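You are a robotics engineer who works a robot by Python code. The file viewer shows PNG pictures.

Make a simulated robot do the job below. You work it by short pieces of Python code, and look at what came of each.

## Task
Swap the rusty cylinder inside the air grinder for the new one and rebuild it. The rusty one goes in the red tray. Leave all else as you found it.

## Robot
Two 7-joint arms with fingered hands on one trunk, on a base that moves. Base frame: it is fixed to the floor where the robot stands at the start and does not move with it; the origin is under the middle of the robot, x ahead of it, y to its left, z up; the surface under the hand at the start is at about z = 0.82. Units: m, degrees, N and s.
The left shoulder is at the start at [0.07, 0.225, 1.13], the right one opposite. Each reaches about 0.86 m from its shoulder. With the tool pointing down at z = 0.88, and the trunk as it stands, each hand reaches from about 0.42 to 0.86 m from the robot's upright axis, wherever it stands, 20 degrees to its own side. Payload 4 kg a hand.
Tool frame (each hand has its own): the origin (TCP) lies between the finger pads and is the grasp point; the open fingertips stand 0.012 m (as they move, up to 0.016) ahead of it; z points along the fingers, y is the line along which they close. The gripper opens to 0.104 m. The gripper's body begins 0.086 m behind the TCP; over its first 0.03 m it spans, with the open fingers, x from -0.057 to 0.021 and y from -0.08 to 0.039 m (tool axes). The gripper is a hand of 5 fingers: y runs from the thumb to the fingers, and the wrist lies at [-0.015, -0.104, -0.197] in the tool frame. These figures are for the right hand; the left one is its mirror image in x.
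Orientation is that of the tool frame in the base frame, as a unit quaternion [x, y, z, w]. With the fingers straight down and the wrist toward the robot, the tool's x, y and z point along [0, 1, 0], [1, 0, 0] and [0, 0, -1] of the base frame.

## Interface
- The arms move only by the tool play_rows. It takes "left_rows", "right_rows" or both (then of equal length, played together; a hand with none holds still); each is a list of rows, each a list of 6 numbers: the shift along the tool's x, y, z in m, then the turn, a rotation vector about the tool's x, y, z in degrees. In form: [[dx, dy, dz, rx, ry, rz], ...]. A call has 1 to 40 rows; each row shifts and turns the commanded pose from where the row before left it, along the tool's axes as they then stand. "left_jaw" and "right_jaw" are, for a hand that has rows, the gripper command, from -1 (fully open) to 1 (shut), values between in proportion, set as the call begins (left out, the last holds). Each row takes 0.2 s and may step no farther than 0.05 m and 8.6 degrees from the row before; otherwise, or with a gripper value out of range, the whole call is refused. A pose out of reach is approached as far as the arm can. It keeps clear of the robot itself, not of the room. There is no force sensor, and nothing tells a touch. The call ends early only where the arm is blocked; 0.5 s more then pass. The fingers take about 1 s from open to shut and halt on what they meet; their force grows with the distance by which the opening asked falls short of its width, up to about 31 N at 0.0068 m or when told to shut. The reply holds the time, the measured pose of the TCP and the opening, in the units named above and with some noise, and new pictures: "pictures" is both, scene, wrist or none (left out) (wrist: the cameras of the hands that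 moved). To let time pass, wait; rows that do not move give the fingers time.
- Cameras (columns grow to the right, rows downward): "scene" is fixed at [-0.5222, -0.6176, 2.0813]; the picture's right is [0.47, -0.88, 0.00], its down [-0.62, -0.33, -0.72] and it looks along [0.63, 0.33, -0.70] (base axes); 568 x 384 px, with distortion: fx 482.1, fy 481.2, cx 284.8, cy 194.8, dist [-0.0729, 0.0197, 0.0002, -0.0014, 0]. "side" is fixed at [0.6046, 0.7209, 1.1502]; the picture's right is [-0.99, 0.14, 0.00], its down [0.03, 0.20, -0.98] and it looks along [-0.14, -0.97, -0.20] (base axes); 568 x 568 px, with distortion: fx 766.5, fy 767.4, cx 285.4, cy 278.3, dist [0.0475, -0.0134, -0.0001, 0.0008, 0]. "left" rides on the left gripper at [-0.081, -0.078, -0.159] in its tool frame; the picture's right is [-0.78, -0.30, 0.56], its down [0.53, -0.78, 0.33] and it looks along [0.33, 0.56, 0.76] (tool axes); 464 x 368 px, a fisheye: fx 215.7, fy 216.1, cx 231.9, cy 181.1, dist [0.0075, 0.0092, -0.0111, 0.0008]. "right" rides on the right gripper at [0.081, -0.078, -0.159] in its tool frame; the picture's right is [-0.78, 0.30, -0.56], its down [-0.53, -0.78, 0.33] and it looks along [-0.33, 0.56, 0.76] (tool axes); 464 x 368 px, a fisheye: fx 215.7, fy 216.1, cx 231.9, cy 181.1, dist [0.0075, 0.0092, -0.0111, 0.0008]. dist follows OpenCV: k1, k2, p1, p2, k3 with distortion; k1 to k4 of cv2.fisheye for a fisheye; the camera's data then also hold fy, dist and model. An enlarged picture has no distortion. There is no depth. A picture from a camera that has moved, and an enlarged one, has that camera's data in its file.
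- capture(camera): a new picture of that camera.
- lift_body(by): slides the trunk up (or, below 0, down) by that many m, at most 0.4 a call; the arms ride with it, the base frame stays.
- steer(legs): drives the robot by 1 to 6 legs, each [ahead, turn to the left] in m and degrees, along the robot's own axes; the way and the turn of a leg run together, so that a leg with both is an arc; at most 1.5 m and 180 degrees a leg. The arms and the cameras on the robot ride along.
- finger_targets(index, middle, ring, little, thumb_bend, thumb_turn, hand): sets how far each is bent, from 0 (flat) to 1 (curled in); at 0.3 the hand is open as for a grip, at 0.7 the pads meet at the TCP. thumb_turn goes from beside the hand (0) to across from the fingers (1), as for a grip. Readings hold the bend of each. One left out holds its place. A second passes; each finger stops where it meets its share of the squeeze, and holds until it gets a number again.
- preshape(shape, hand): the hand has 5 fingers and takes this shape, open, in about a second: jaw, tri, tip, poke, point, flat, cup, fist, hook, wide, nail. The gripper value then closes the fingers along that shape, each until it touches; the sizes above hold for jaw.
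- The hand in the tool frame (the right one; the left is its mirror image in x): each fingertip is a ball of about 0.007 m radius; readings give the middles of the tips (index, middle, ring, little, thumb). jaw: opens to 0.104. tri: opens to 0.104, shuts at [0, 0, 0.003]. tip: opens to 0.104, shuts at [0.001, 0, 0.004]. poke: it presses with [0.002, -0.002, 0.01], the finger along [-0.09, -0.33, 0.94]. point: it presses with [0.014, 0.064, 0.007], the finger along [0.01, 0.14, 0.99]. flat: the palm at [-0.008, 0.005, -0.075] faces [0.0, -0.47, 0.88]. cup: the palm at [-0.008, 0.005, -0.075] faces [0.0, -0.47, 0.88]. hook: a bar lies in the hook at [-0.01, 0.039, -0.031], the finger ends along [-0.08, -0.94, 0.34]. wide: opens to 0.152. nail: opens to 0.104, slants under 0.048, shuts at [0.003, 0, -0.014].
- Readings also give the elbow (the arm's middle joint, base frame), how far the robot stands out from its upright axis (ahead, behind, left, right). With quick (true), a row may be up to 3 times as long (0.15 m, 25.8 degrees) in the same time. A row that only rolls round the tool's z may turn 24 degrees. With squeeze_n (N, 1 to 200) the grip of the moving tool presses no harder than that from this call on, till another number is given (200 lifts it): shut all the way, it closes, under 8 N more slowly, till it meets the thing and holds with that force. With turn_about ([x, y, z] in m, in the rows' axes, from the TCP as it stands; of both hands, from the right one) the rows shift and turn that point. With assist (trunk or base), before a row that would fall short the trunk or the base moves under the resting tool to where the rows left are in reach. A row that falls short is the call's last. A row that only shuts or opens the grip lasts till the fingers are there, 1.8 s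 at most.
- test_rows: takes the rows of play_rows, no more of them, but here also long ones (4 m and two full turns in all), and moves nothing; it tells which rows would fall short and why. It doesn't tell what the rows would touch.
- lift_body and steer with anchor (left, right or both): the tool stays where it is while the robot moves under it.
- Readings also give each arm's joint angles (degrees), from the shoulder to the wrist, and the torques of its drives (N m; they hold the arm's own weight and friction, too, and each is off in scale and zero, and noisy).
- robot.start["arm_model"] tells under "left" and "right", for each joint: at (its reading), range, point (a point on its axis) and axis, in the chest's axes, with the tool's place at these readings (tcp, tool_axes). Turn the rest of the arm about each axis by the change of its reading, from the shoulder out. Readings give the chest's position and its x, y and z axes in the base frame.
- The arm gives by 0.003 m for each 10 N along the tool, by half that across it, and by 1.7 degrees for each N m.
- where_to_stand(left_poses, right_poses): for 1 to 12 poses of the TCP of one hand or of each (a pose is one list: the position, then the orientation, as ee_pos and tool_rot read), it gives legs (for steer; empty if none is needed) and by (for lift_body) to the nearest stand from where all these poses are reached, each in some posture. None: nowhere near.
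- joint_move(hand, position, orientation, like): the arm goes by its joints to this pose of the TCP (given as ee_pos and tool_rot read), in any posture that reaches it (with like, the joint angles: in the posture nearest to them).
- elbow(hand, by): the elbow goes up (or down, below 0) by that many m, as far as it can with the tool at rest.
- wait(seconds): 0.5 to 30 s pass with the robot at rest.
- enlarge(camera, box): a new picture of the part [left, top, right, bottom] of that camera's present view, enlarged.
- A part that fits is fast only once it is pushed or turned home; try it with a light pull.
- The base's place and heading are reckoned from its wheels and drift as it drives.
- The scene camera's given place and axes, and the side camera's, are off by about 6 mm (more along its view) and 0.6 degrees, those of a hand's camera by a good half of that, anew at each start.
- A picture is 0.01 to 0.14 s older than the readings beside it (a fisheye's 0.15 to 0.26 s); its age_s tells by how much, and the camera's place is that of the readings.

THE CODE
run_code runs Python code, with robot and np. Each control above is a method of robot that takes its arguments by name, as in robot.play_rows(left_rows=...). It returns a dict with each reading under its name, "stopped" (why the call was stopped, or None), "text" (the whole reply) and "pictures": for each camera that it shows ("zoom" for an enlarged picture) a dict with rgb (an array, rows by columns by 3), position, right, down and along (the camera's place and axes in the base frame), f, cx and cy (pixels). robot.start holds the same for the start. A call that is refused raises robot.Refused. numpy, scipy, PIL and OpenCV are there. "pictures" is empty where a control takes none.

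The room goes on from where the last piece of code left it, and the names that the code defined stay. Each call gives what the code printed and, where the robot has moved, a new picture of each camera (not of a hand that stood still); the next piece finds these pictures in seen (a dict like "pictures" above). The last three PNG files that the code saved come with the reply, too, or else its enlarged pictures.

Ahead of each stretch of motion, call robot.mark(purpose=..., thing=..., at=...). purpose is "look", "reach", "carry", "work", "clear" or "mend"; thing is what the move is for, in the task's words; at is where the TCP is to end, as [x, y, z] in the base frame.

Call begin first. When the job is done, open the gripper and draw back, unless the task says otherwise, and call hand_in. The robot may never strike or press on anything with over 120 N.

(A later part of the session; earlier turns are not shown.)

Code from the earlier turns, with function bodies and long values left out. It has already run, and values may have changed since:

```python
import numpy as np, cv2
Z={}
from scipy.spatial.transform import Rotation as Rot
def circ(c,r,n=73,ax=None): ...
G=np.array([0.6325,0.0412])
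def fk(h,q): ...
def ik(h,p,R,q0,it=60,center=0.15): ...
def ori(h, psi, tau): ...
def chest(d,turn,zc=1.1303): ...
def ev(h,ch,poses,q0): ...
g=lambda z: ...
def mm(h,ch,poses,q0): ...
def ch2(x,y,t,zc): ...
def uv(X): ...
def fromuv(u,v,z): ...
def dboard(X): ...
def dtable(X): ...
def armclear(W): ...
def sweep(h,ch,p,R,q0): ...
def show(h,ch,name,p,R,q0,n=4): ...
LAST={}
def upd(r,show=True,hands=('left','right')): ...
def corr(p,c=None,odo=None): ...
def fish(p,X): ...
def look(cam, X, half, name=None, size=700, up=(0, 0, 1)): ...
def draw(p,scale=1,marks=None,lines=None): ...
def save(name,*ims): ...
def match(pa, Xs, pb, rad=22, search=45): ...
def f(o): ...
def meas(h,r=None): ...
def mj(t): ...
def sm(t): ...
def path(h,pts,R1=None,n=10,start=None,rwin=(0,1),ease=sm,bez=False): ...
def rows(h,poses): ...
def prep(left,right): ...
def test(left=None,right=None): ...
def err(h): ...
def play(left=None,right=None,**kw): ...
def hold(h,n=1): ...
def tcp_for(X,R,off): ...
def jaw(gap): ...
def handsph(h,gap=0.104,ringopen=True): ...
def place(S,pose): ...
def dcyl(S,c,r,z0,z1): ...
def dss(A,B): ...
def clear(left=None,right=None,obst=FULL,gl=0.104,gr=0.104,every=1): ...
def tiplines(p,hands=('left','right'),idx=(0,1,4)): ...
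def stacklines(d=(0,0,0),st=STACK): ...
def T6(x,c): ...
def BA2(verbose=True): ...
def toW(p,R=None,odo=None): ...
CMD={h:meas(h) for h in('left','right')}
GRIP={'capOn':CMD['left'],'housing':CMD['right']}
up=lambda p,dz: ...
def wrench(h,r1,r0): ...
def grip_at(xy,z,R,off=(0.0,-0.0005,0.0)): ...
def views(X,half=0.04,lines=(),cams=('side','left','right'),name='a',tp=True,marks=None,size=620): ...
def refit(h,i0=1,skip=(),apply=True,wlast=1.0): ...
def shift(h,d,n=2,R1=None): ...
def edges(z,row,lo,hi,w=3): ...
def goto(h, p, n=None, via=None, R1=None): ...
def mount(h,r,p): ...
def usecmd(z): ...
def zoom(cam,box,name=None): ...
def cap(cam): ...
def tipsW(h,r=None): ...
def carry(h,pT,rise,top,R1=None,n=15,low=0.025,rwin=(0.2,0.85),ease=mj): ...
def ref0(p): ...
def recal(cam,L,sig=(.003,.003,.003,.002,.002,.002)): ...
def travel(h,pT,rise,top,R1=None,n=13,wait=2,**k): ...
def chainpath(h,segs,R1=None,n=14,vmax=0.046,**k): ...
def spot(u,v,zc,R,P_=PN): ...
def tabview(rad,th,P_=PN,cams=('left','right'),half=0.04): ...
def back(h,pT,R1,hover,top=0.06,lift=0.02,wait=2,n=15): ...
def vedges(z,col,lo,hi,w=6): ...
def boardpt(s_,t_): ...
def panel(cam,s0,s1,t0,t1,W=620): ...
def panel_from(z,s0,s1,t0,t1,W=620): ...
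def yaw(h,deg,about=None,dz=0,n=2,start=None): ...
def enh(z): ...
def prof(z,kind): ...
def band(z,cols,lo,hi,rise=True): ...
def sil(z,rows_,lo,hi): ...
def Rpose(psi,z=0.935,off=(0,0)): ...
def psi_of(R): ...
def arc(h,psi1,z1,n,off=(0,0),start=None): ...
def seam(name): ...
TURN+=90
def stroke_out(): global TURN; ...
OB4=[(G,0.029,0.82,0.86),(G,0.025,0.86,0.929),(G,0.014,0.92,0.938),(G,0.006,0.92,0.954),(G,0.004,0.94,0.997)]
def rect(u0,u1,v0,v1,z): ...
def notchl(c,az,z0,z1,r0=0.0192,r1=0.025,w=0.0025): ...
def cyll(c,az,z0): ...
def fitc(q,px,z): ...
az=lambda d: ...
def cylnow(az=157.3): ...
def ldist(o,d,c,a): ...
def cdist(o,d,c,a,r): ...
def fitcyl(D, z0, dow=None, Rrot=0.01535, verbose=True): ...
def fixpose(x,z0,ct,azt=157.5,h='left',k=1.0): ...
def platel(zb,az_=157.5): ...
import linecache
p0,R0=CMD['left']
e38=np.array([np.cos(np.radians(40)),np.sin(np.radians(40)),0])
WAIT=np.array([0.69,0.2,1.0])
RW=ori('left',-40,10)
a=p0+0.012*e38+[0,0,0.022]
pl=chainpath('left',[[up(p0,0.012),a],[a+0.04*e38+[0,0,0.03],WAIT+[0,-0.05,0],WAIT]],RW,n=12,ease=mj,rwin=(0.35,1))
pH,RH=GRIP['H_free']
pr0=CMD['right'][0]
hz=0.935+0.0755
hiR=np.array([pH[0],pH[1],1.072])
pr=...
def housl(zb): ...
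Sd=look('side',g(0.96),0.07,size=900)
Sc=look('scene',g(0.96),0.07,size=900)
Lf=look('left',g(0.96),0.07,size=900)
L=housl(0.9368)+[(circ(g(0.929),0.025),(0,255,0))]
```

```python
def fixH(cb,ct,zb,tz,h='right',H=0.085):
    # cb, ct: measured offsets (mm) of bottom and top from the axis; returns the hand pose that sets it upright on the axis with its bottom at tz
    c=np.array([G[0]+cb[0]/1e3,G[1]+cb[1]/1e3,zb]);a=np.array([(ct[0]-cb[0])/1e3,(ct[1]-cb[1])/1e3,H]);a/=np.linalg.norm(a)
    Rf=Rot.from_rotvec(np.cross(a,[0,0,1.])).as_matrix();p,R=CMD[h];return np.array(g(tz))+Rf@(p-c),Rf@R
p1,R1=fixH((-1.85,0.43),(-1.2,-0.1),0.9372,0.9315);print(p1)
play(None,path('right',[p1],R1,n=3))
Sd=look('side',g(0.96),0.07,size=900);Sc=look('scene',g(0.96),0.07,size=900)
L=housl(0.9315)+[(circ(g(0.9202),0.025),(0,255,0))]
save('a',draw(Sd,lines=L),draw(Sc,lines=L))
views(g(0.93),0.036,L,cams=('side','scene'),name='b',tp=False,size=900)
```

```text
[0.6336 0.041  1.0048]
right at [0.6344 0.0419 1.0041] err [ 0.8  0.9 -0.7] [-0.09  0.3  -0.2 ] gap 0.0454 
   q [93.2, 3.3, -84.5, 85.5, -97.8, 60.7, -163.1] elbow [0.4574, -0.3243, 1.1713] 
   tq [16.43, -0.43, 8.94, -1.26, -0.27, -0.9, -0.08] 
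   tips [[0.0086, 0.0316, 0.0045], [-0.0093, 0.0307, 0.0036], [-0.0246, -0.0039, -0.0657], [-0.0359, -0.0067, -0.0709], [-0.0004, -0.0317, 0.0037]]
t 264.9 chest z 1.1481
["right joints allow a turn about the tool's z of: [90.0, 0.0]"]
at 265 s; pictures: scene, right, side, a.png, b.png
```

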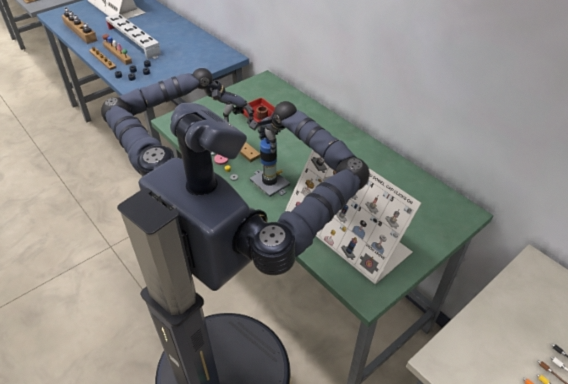

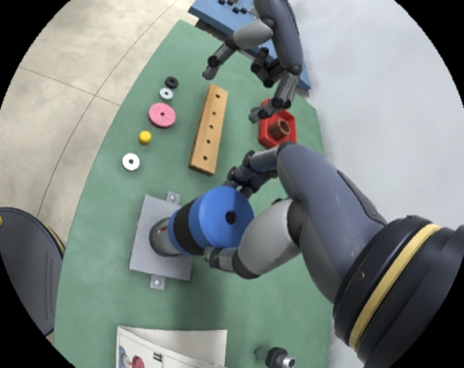

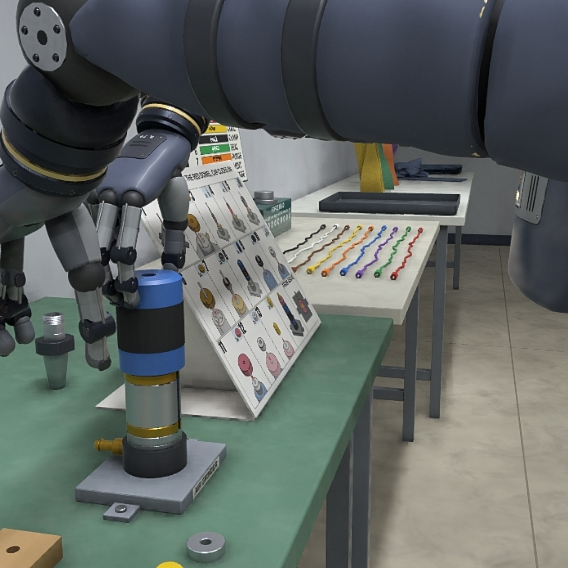

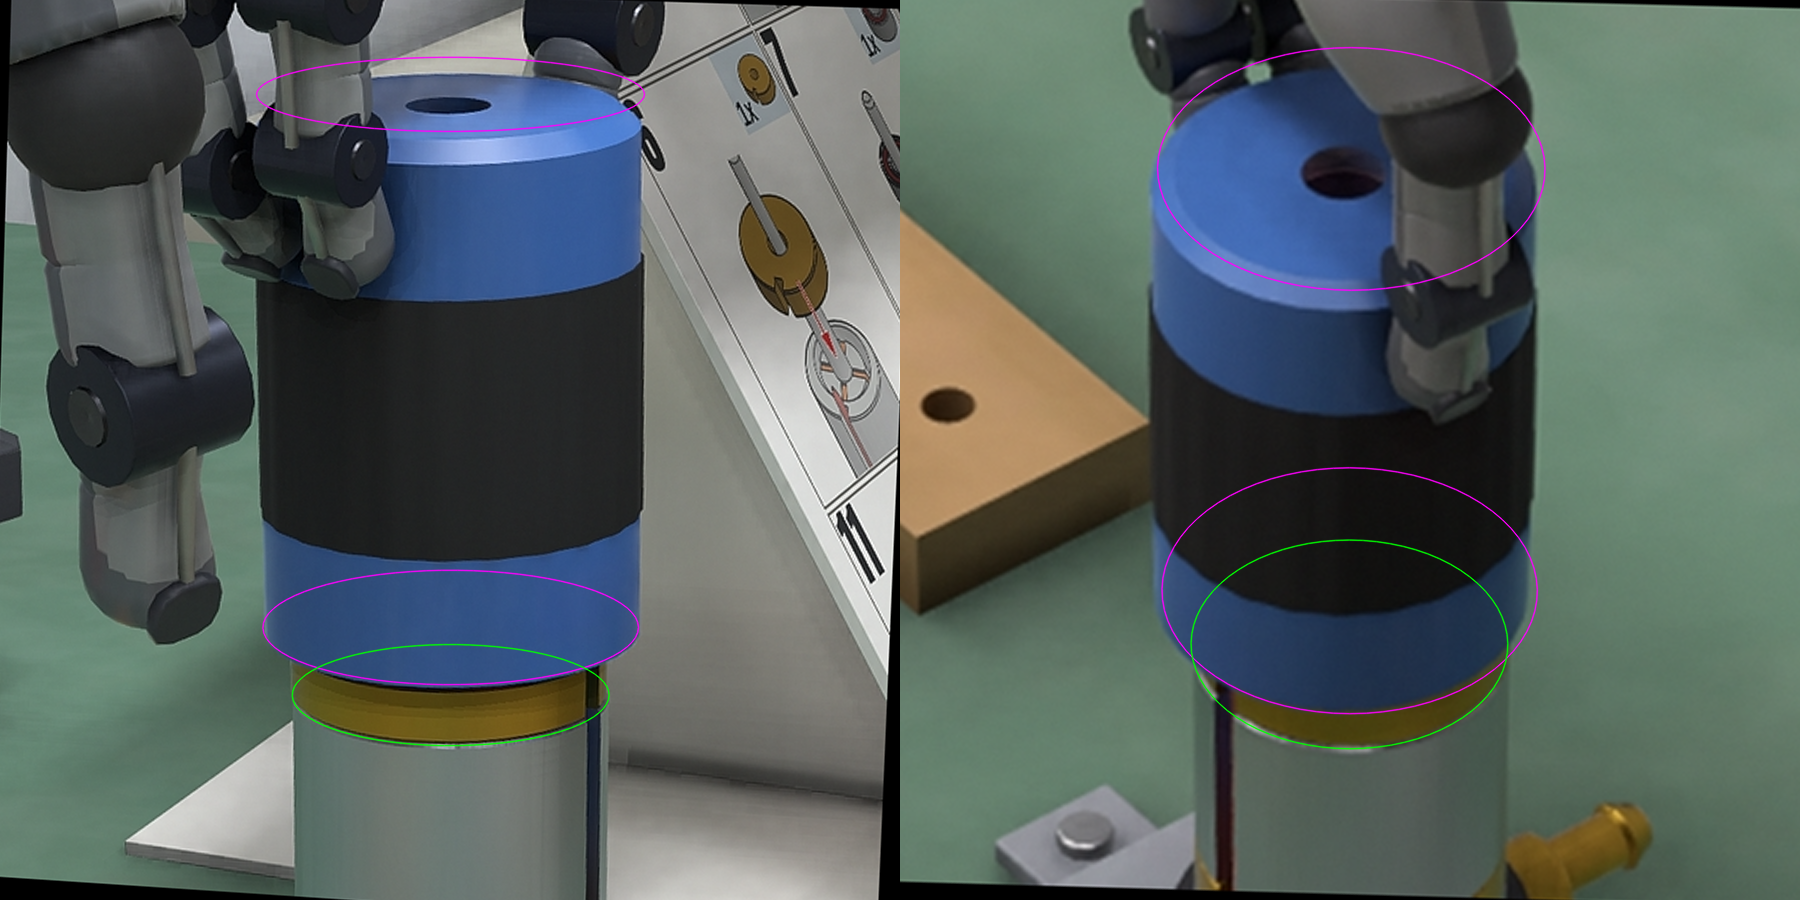

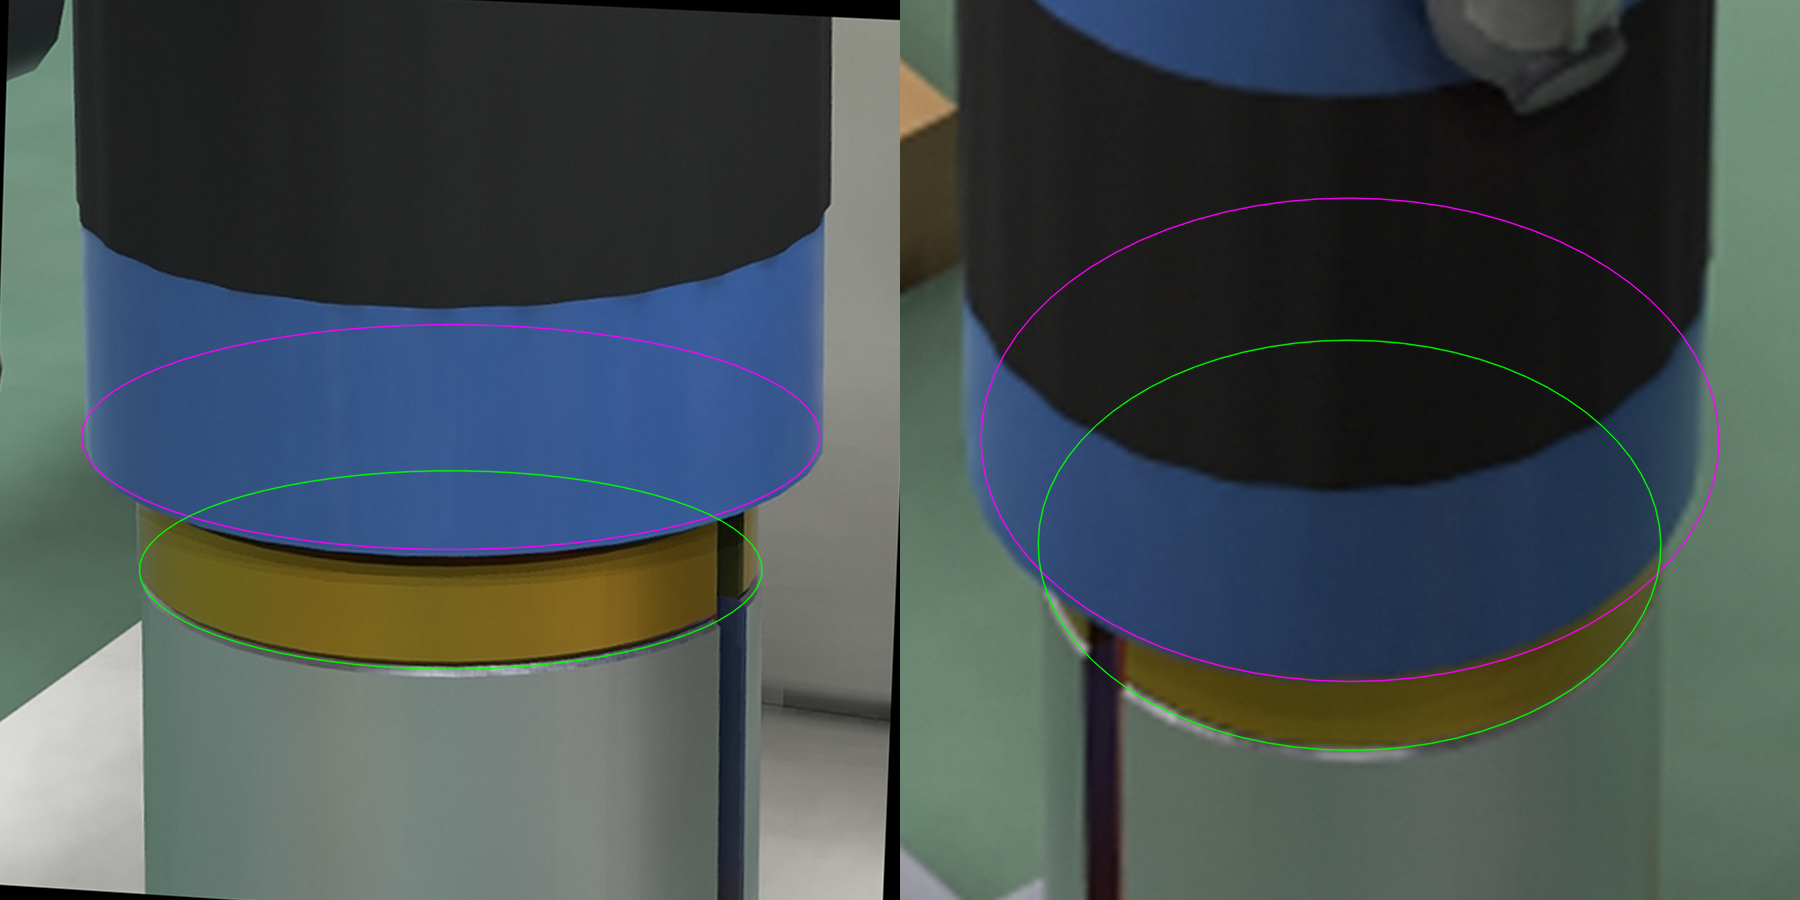

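```python
play(None,shift('right',[0.0003,-0.0014,-0.0005],2))
L=housl(0.9305)+[(circ(g(0.9202),0.025),(0,255,0))]
views(g(0.93),0.036,L,cams=('side','scene'),name='b',tp=False,size=900)
```

```text
right at [0.635  0.0407 1.0039] err [ 1.1  1.1 -0.4] [-0.1  0.3 -0.1] gap 0.0454 
   q [93.2, 3.6, -84.4, 85.8, -97.7, 60.7, -163.1] elbow [0.4552, -0.3271, 1.1672] 
   tq [16.32, 0.24, 8.76, -0.66, -0.17, -0.83, -0.03] 
   tips [[0.0086, 0.0316, 0.0045], [-0.0093, 0.0307, 0.0036], [-0.0246, -0.0039, -0.0657], [-0.0359, -0.0067, -0.0709], [-0.0004, -0.0317, 0.0037]]
t 265.5 chest z 1.1481
["right joints allow a turn about the tool's z of: [90.0, 0.0]"]
at 266 s; pictures: scene, side, b.png
```

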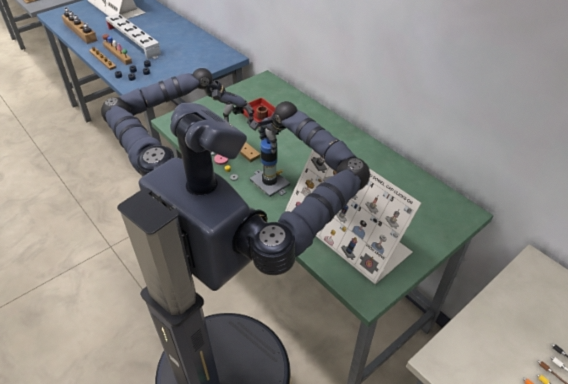

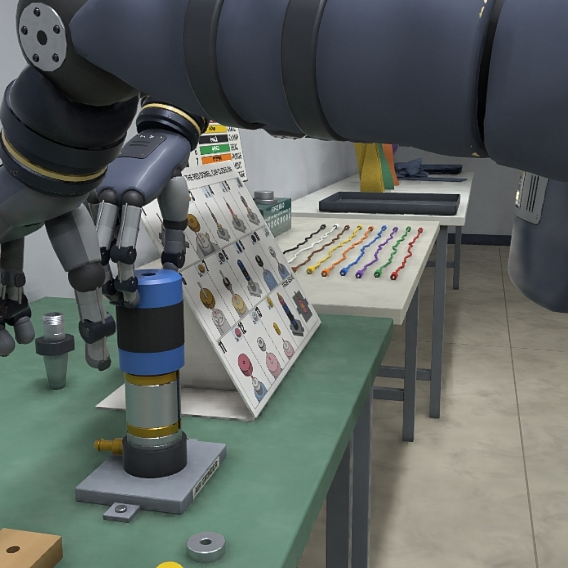

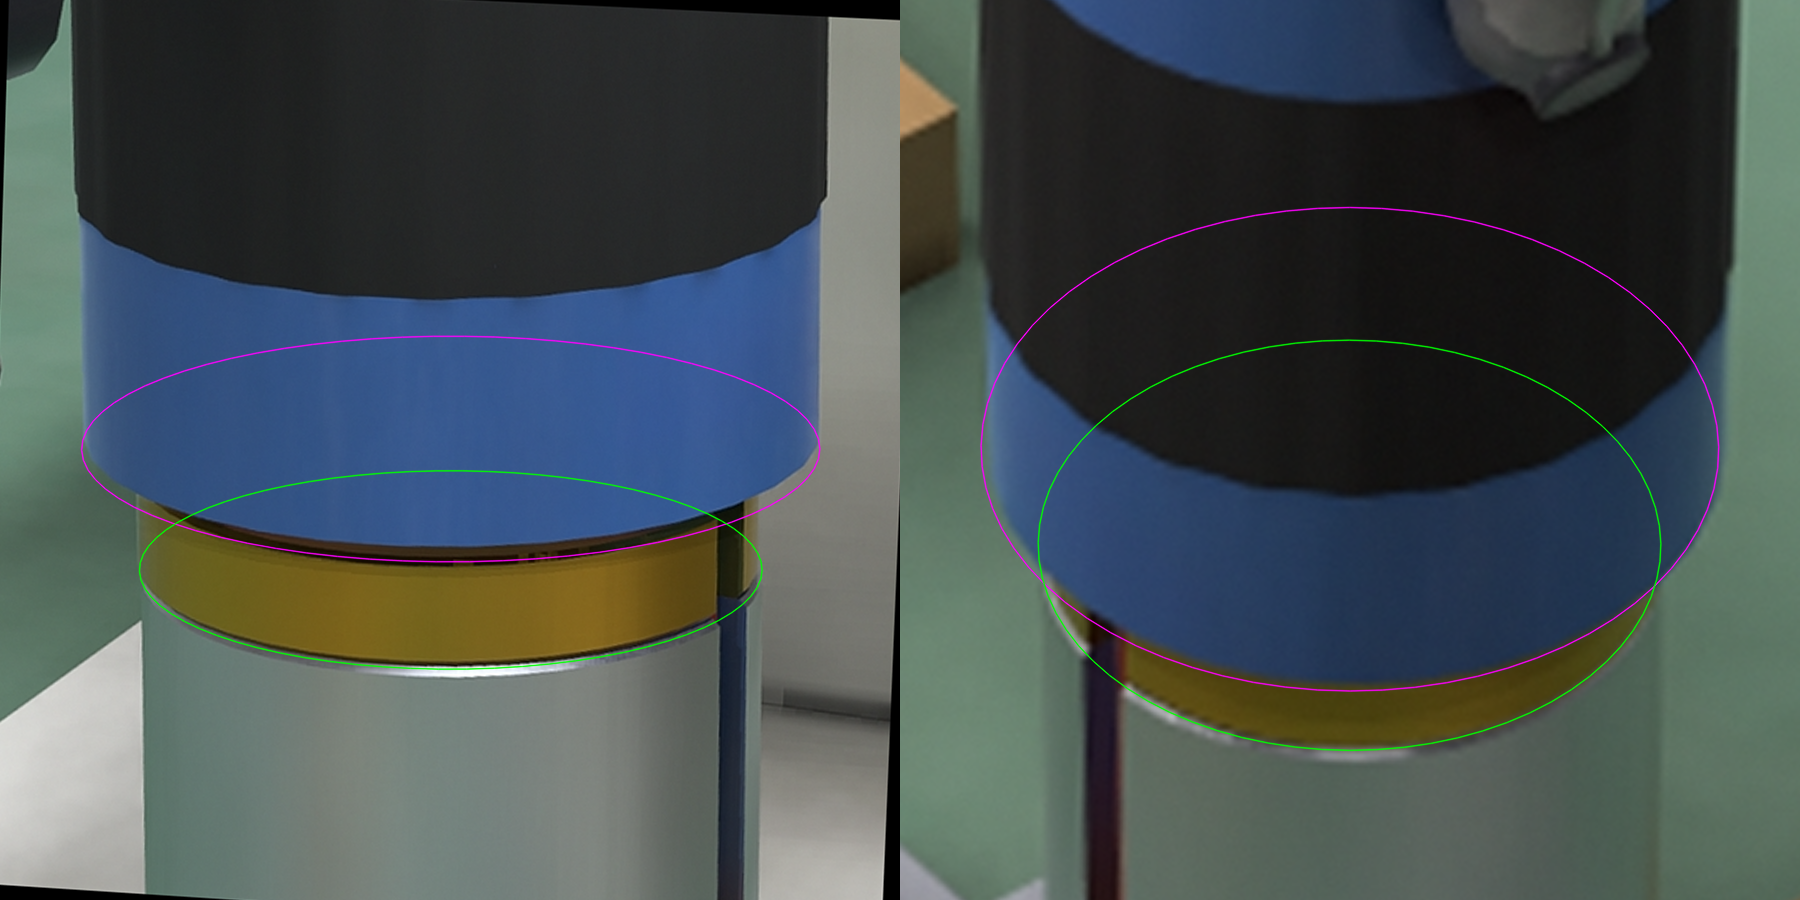

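```python
r0=dict(LAST)
play(None,path('right',[up(CMD['right'][0],-0.018)],n=6,ease=mj))
L=housl(0.9133)
views(g(0.95),0.07,L,cams=('side','scene'),name='a',tp=False,size=900);print(wrench('right',LAST,r0))
```

```text
right at [0.6349 0.0409 0.9844] err [ 0.9  1.3 -1.9] [-0.1  0.3 -0.1] gap 0.0454 
   q [91.6, 3.9, -85.7, 86.2, -99.3, 59.2, -162.9] elbow [0.4577, -0.3301, 1.1598] 
   tq [16.86, -0.72, 8.91, -0.77, -0.23, -0.79, -0.08] 
   tips [[0.0086, 0.0316, 0.0045], [-0.0093, 0.0307, 0.0036], [-0.0246, -0.0039, -0.0657], [-0.0359, -0.0067, -0.0709], [-0.0004, -0.0317, 0.0037]]
t 267.0 chest z 1.1481
["right joints allow a turn about the tool's z of: [100.0, 0.0]"]
(array([1.8, 2.9, 1.1]), array([-0.74,  0.36,  0.03]))
at 267 s; pictures: scene, right, side, a.png
```

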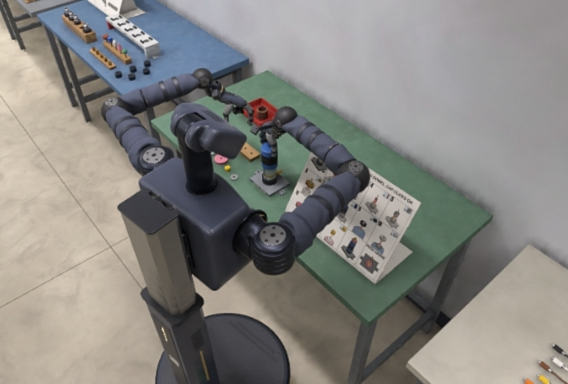

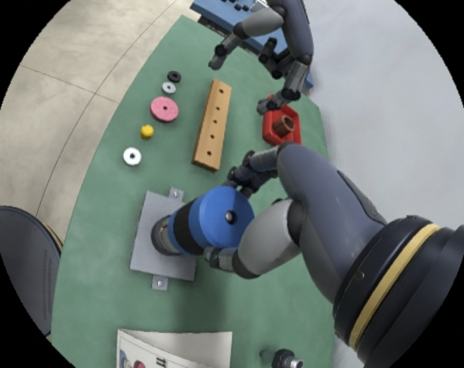

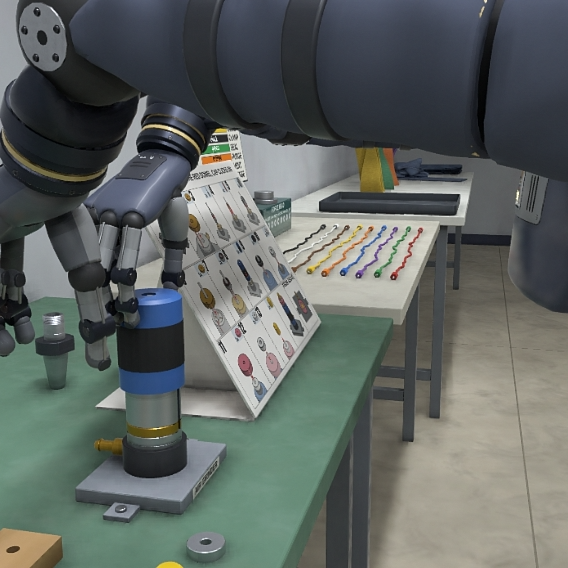

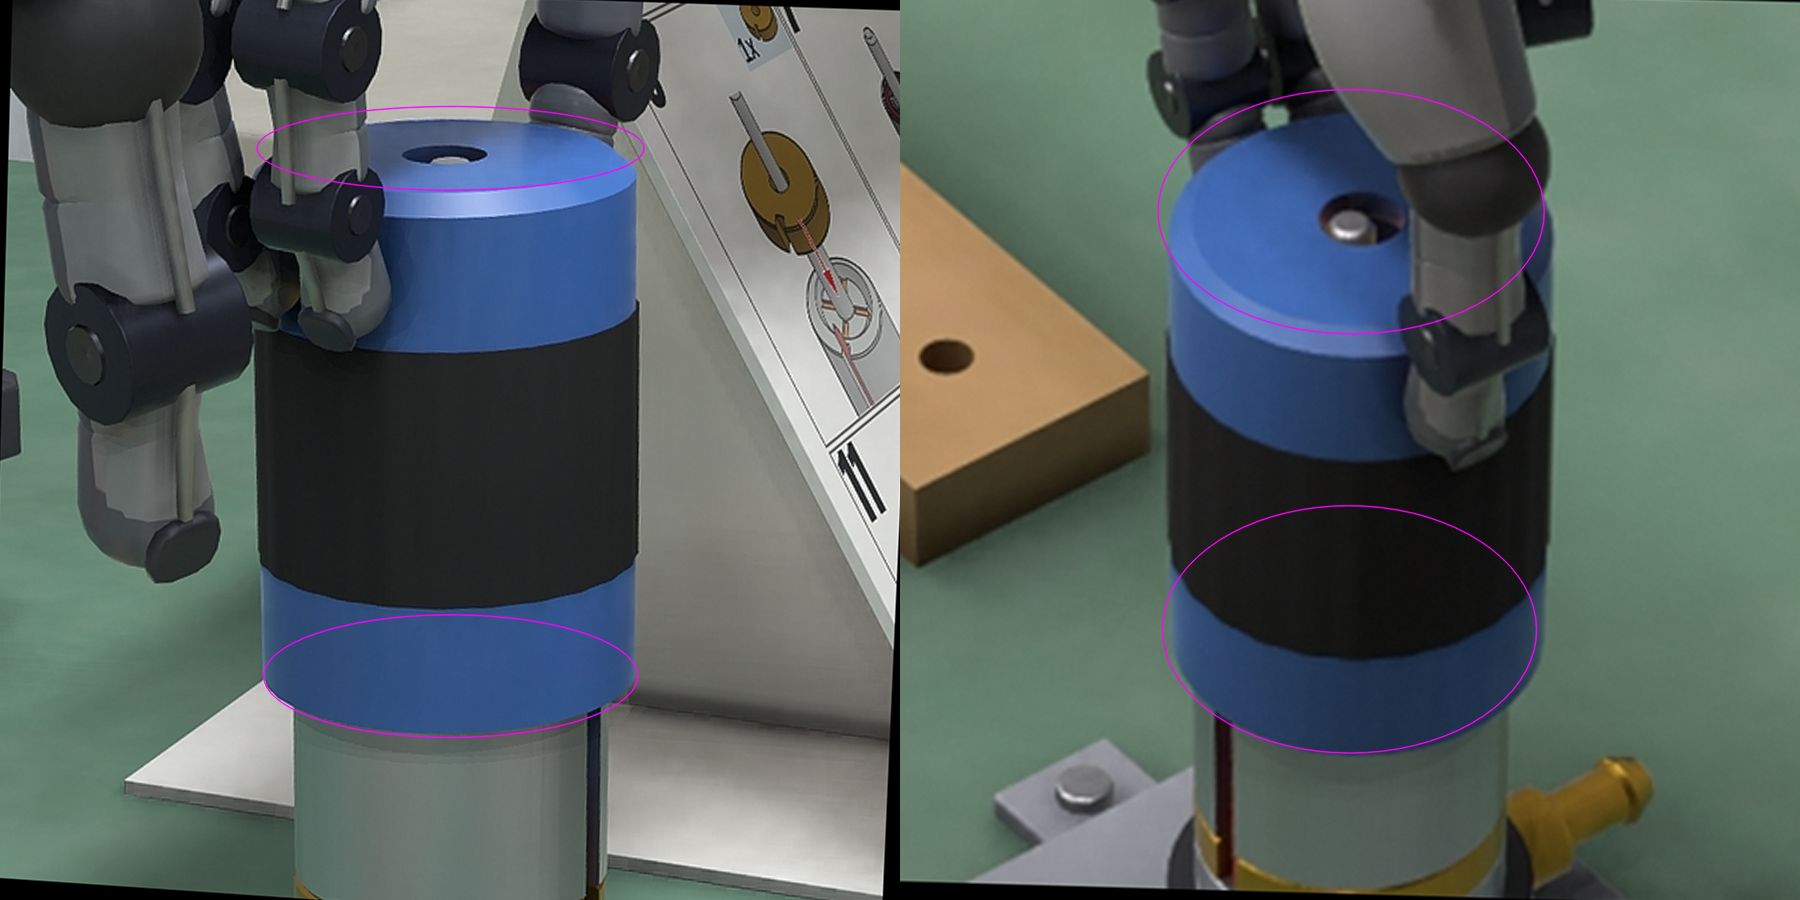

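```python
r0=dict(LAST)
p1,R1=fixH((0.35,-0.85),(0.8,-1.15),0.9133,0.9100)
ps=path('right',[p1],R1,n=2);ps+=path('right',[up(p1,-0.0275)],n=6,start=ps[-1],ease=sm)
play(None,ps)
L=housl(0.8825)
views(g(0.925),0.07,L,cams=('side','scene'),name='a',tp=False,size=900);print(wrench('right',LAST,r0))
```

```text
right at [0.6329 0.0409 0.9549] err [-0.2  0.2 -0.6] [-0.22 -0.01  0.05] gap 0.0454 
   q [89.2, 3.9, -88.2, 87.2, -103.1, 56.6, -161.2] elbow [0.4562, -0.3295, 1.1441] 
   tq [15.6, -0.86, 8.46, -0.32, -0.24, -0.96, -0.02] 
   tips [[0.0086, 0.0316, 0.0045], [-0.0093, 0.0307, 0.0036], [-0.0246, -0.0039, -0.0657], [-0.0359, -0.0067, -0.0709], [-0.0004, -0.0317, 0.0037]]
t 268.9 chest z 1.1481
["right joints allow a turn about the tool's z of: [100.0, 0.0]"]
(array([-2. , -0.5, -2.5]), array([ 0.51, -0.59, -0.19]))
at 269 s; pictures: scene, right, side, a.png
```

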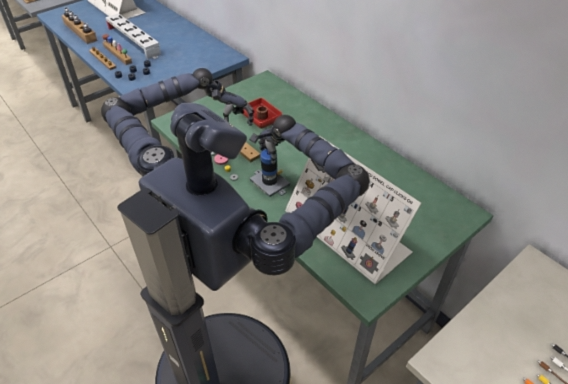

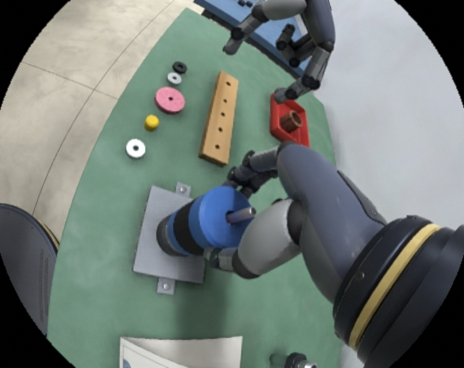

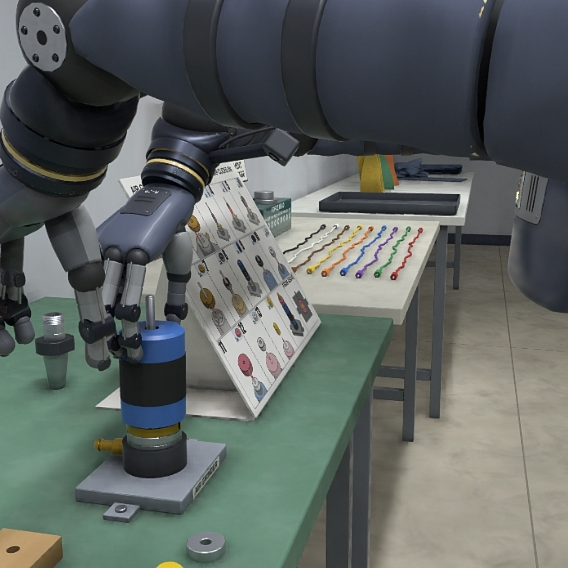

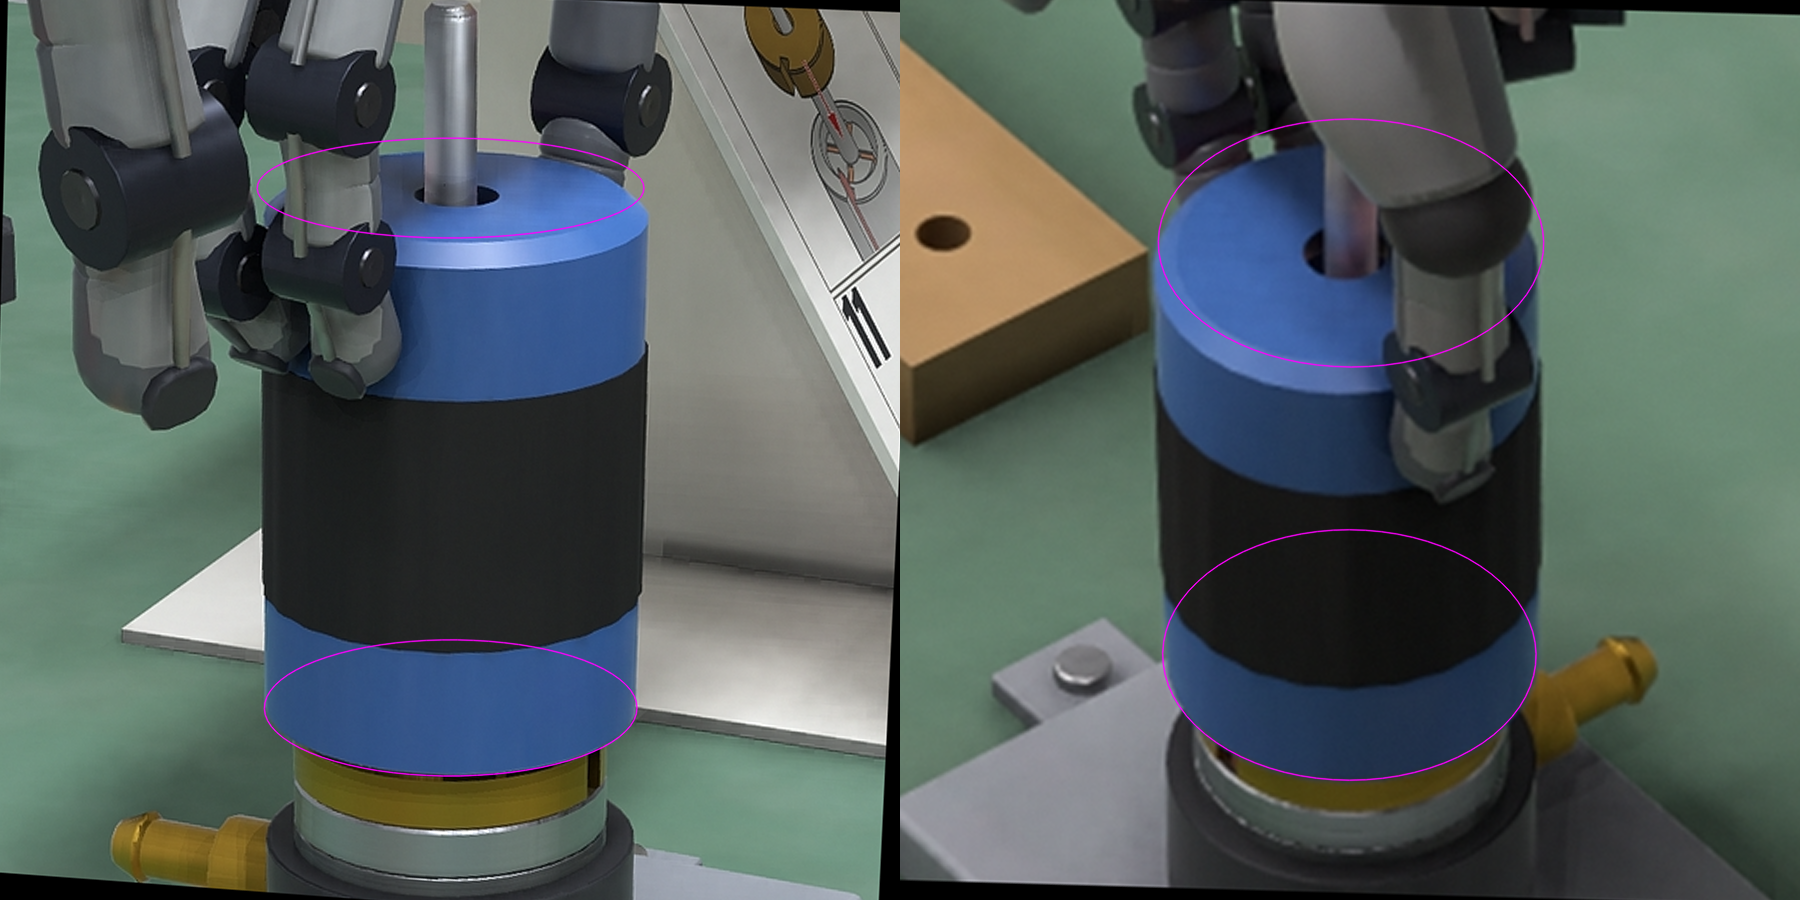

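```python
r0=dict(LAST)
p1,R1=fixH((0.0,-0.2),(-0.7,0.0),0.8828,0.8805)
ps=path('right',[p1],R1,n=1);ps+=path('right',[up(p1,-0.0175)],n=6,start=ps[-1],ease=sm)
play(None,ps)
L=housl(0.864)
views(g(0.91),0.07,L,cams=('side','scene'),name='a',tp=False,size=900);print(wrench('right',LAST,r0));seam('m0')
save('b',Z['m0']['rgb'],Z['k1']['rgb'])
```

```text
right at [0.6339 0.0398 0.9375] err [ 0.1 -0.9  1.8] [ 0.08  0.1  -0.31] gap 0.0458 
   q [87.4, 4.0, -89.2, 86.6, -103.9, 55.2, -161.7] elbow [0.4542, -0.33, 1.1347] 
   tq [13.92, -1.8, 7.19, -0.3, -0.03, -0.37, -0.01] 
   tips [[0.0095, 0.0317, 0.0043], [-0.0093, 0.0307, 0.0036], [-0.0246, -0.0039, -0.0657], [-0.0359, -0.0067, -0.0709], [-0.0004, -0.0317, 0.0037]]
t 270.4 chest z 1.1481
["right joints allow a turn about the tool's z of: [100.0, 0.0]"]
(array([ 1. ,  2.6, -2.7]), array([-0.75,  0.48, -0.02]))
rise mm 4.73 tilt px -0.46
at 270 s; pictures: scene, right, side, a.png, b.png
```

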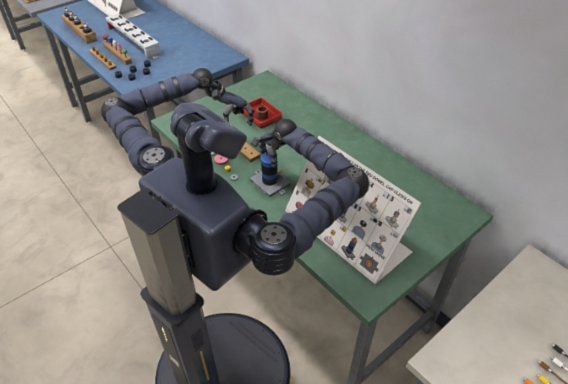

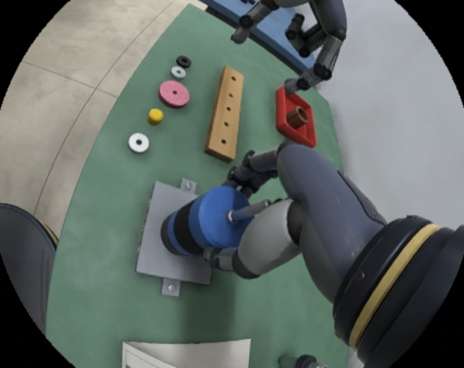

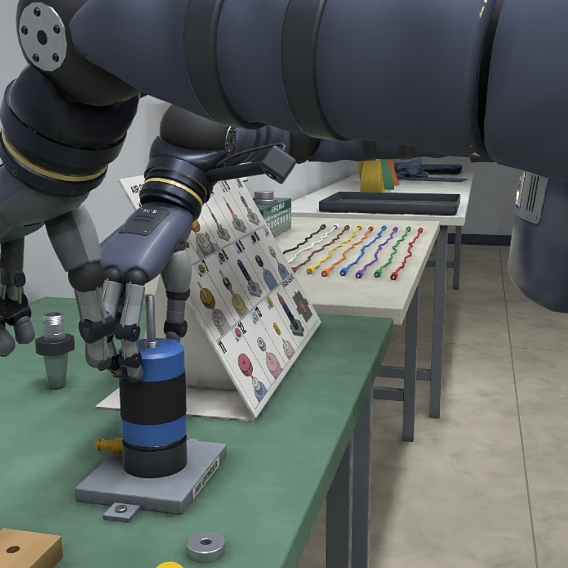

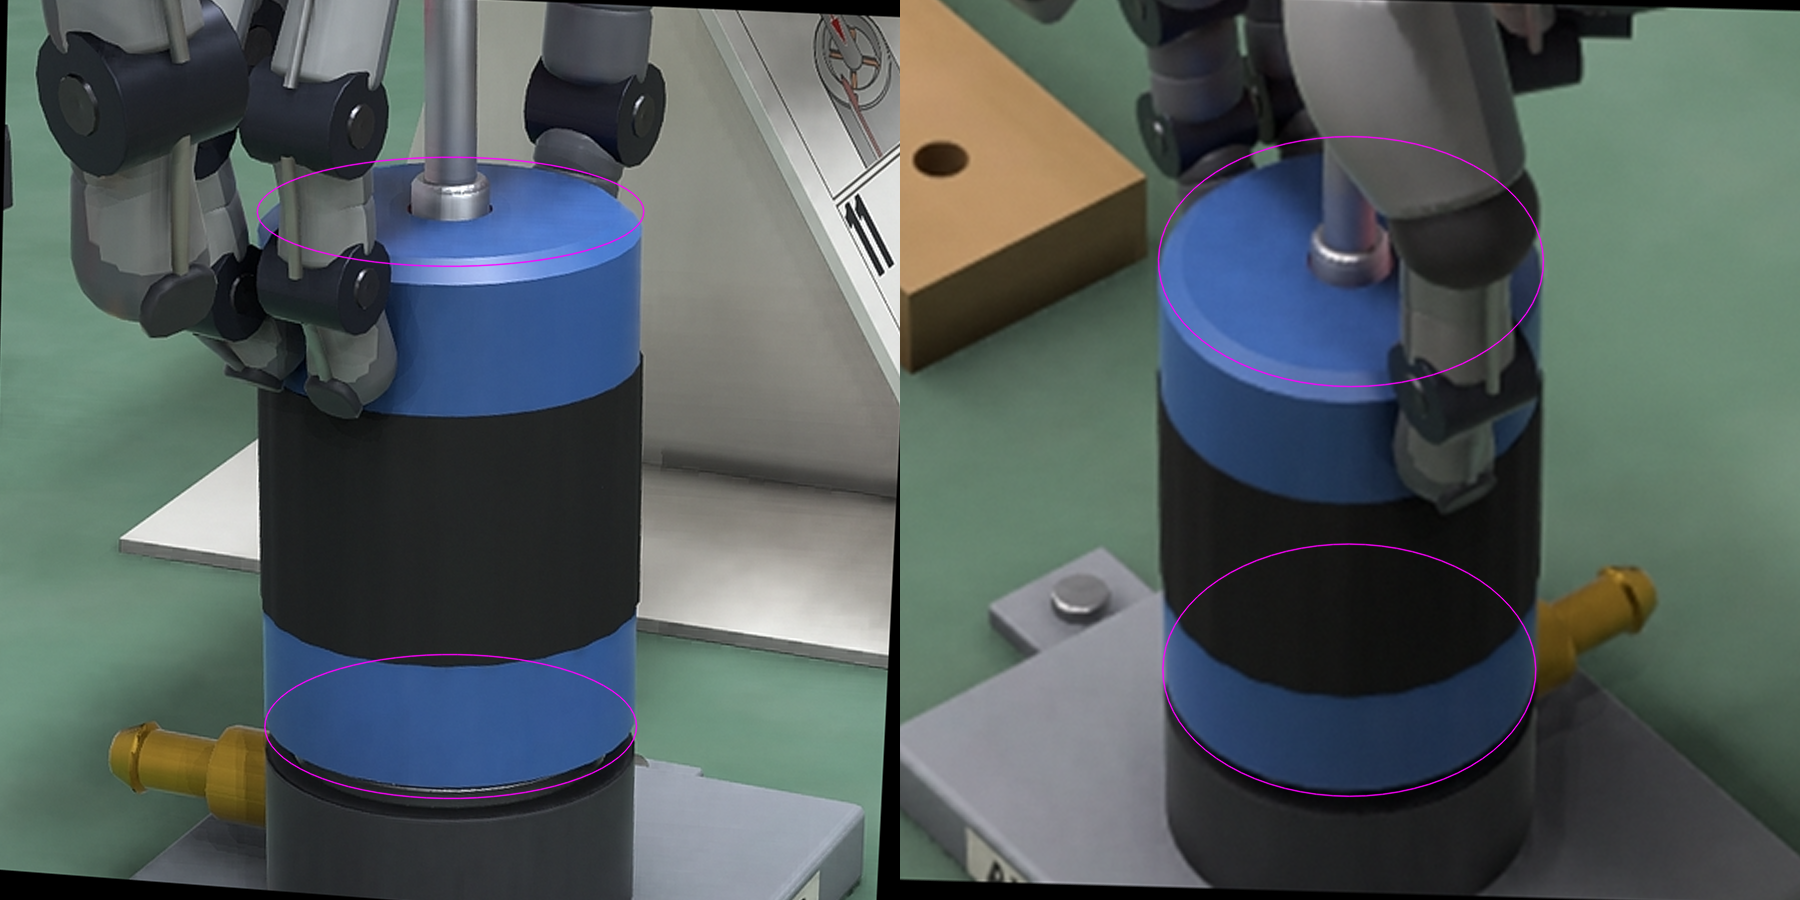

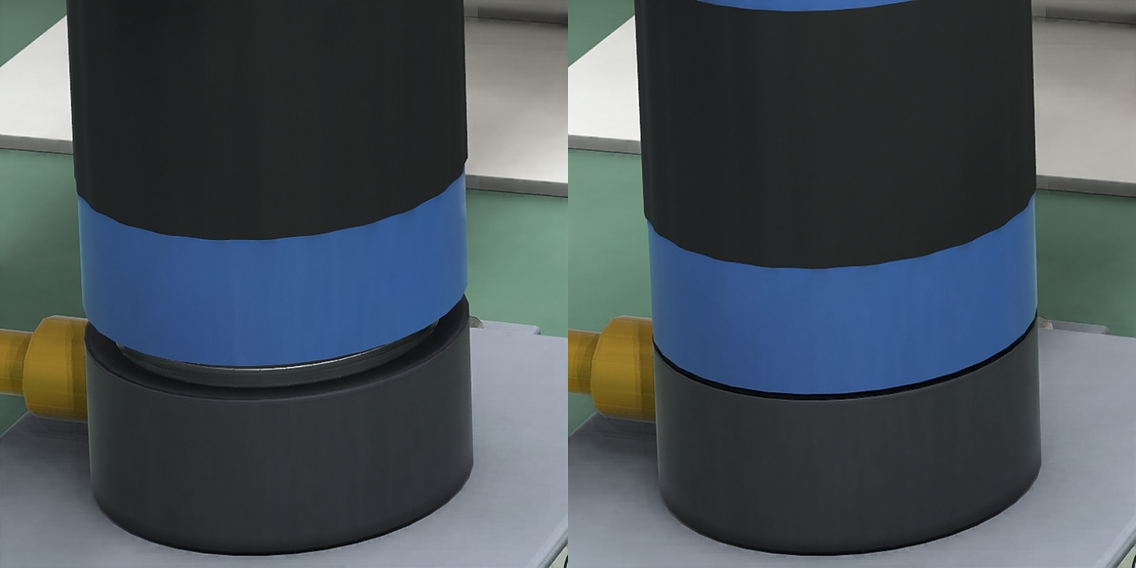

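```python
robot.mark(purpose='work',thing='grinder housing',at=Rpose(-36,0.935)[0].tolist())
z1=CMD['right'][0][2]-0.0008
r0=dict(LAST)
play(None,arc('right',-36,z1,13,off=(-0.0002,-0.0006)));TIN=90
seam('m1');save('b',Z['m1']['rgb'],Z['m0']['rgb'])
views(g(0.92),0.07,housl(0.8636),cams=('side','left','scene'),name='a',tp=False)
```

```text
right at [0.632  0.0392 0.9364] err [-0.1 -1.5  1.5] [-0.17 -0.25  0.41] gap 0.0457 
   q [90.7, -17.7, -93.2, 75.0, -122.3, 102.4, -68.7] elbow [0.4603, -0.2063, 1.1533] 
   tq [12.21, -1.53, 6.18, -0.67, -0.18, -0.19, 0.03] 
   tips [[0.0095, 0.0317, 0.0043], [-0.0093, 0.0307, 0.0036], [-0.0246, -0.0039, -0.0657], [-0.0359, -0.0067, -0.0709], [-0.0004, -0.0317, 0.0037]]
t 273.3 chest z 1.1492
["right joints allow a turn about the tool's z of: [10.0, -90.0]"]
rise mm 4.34 tilt px -0.48
at 273 s; pictures: scene, right, side, b.png, a.png
```

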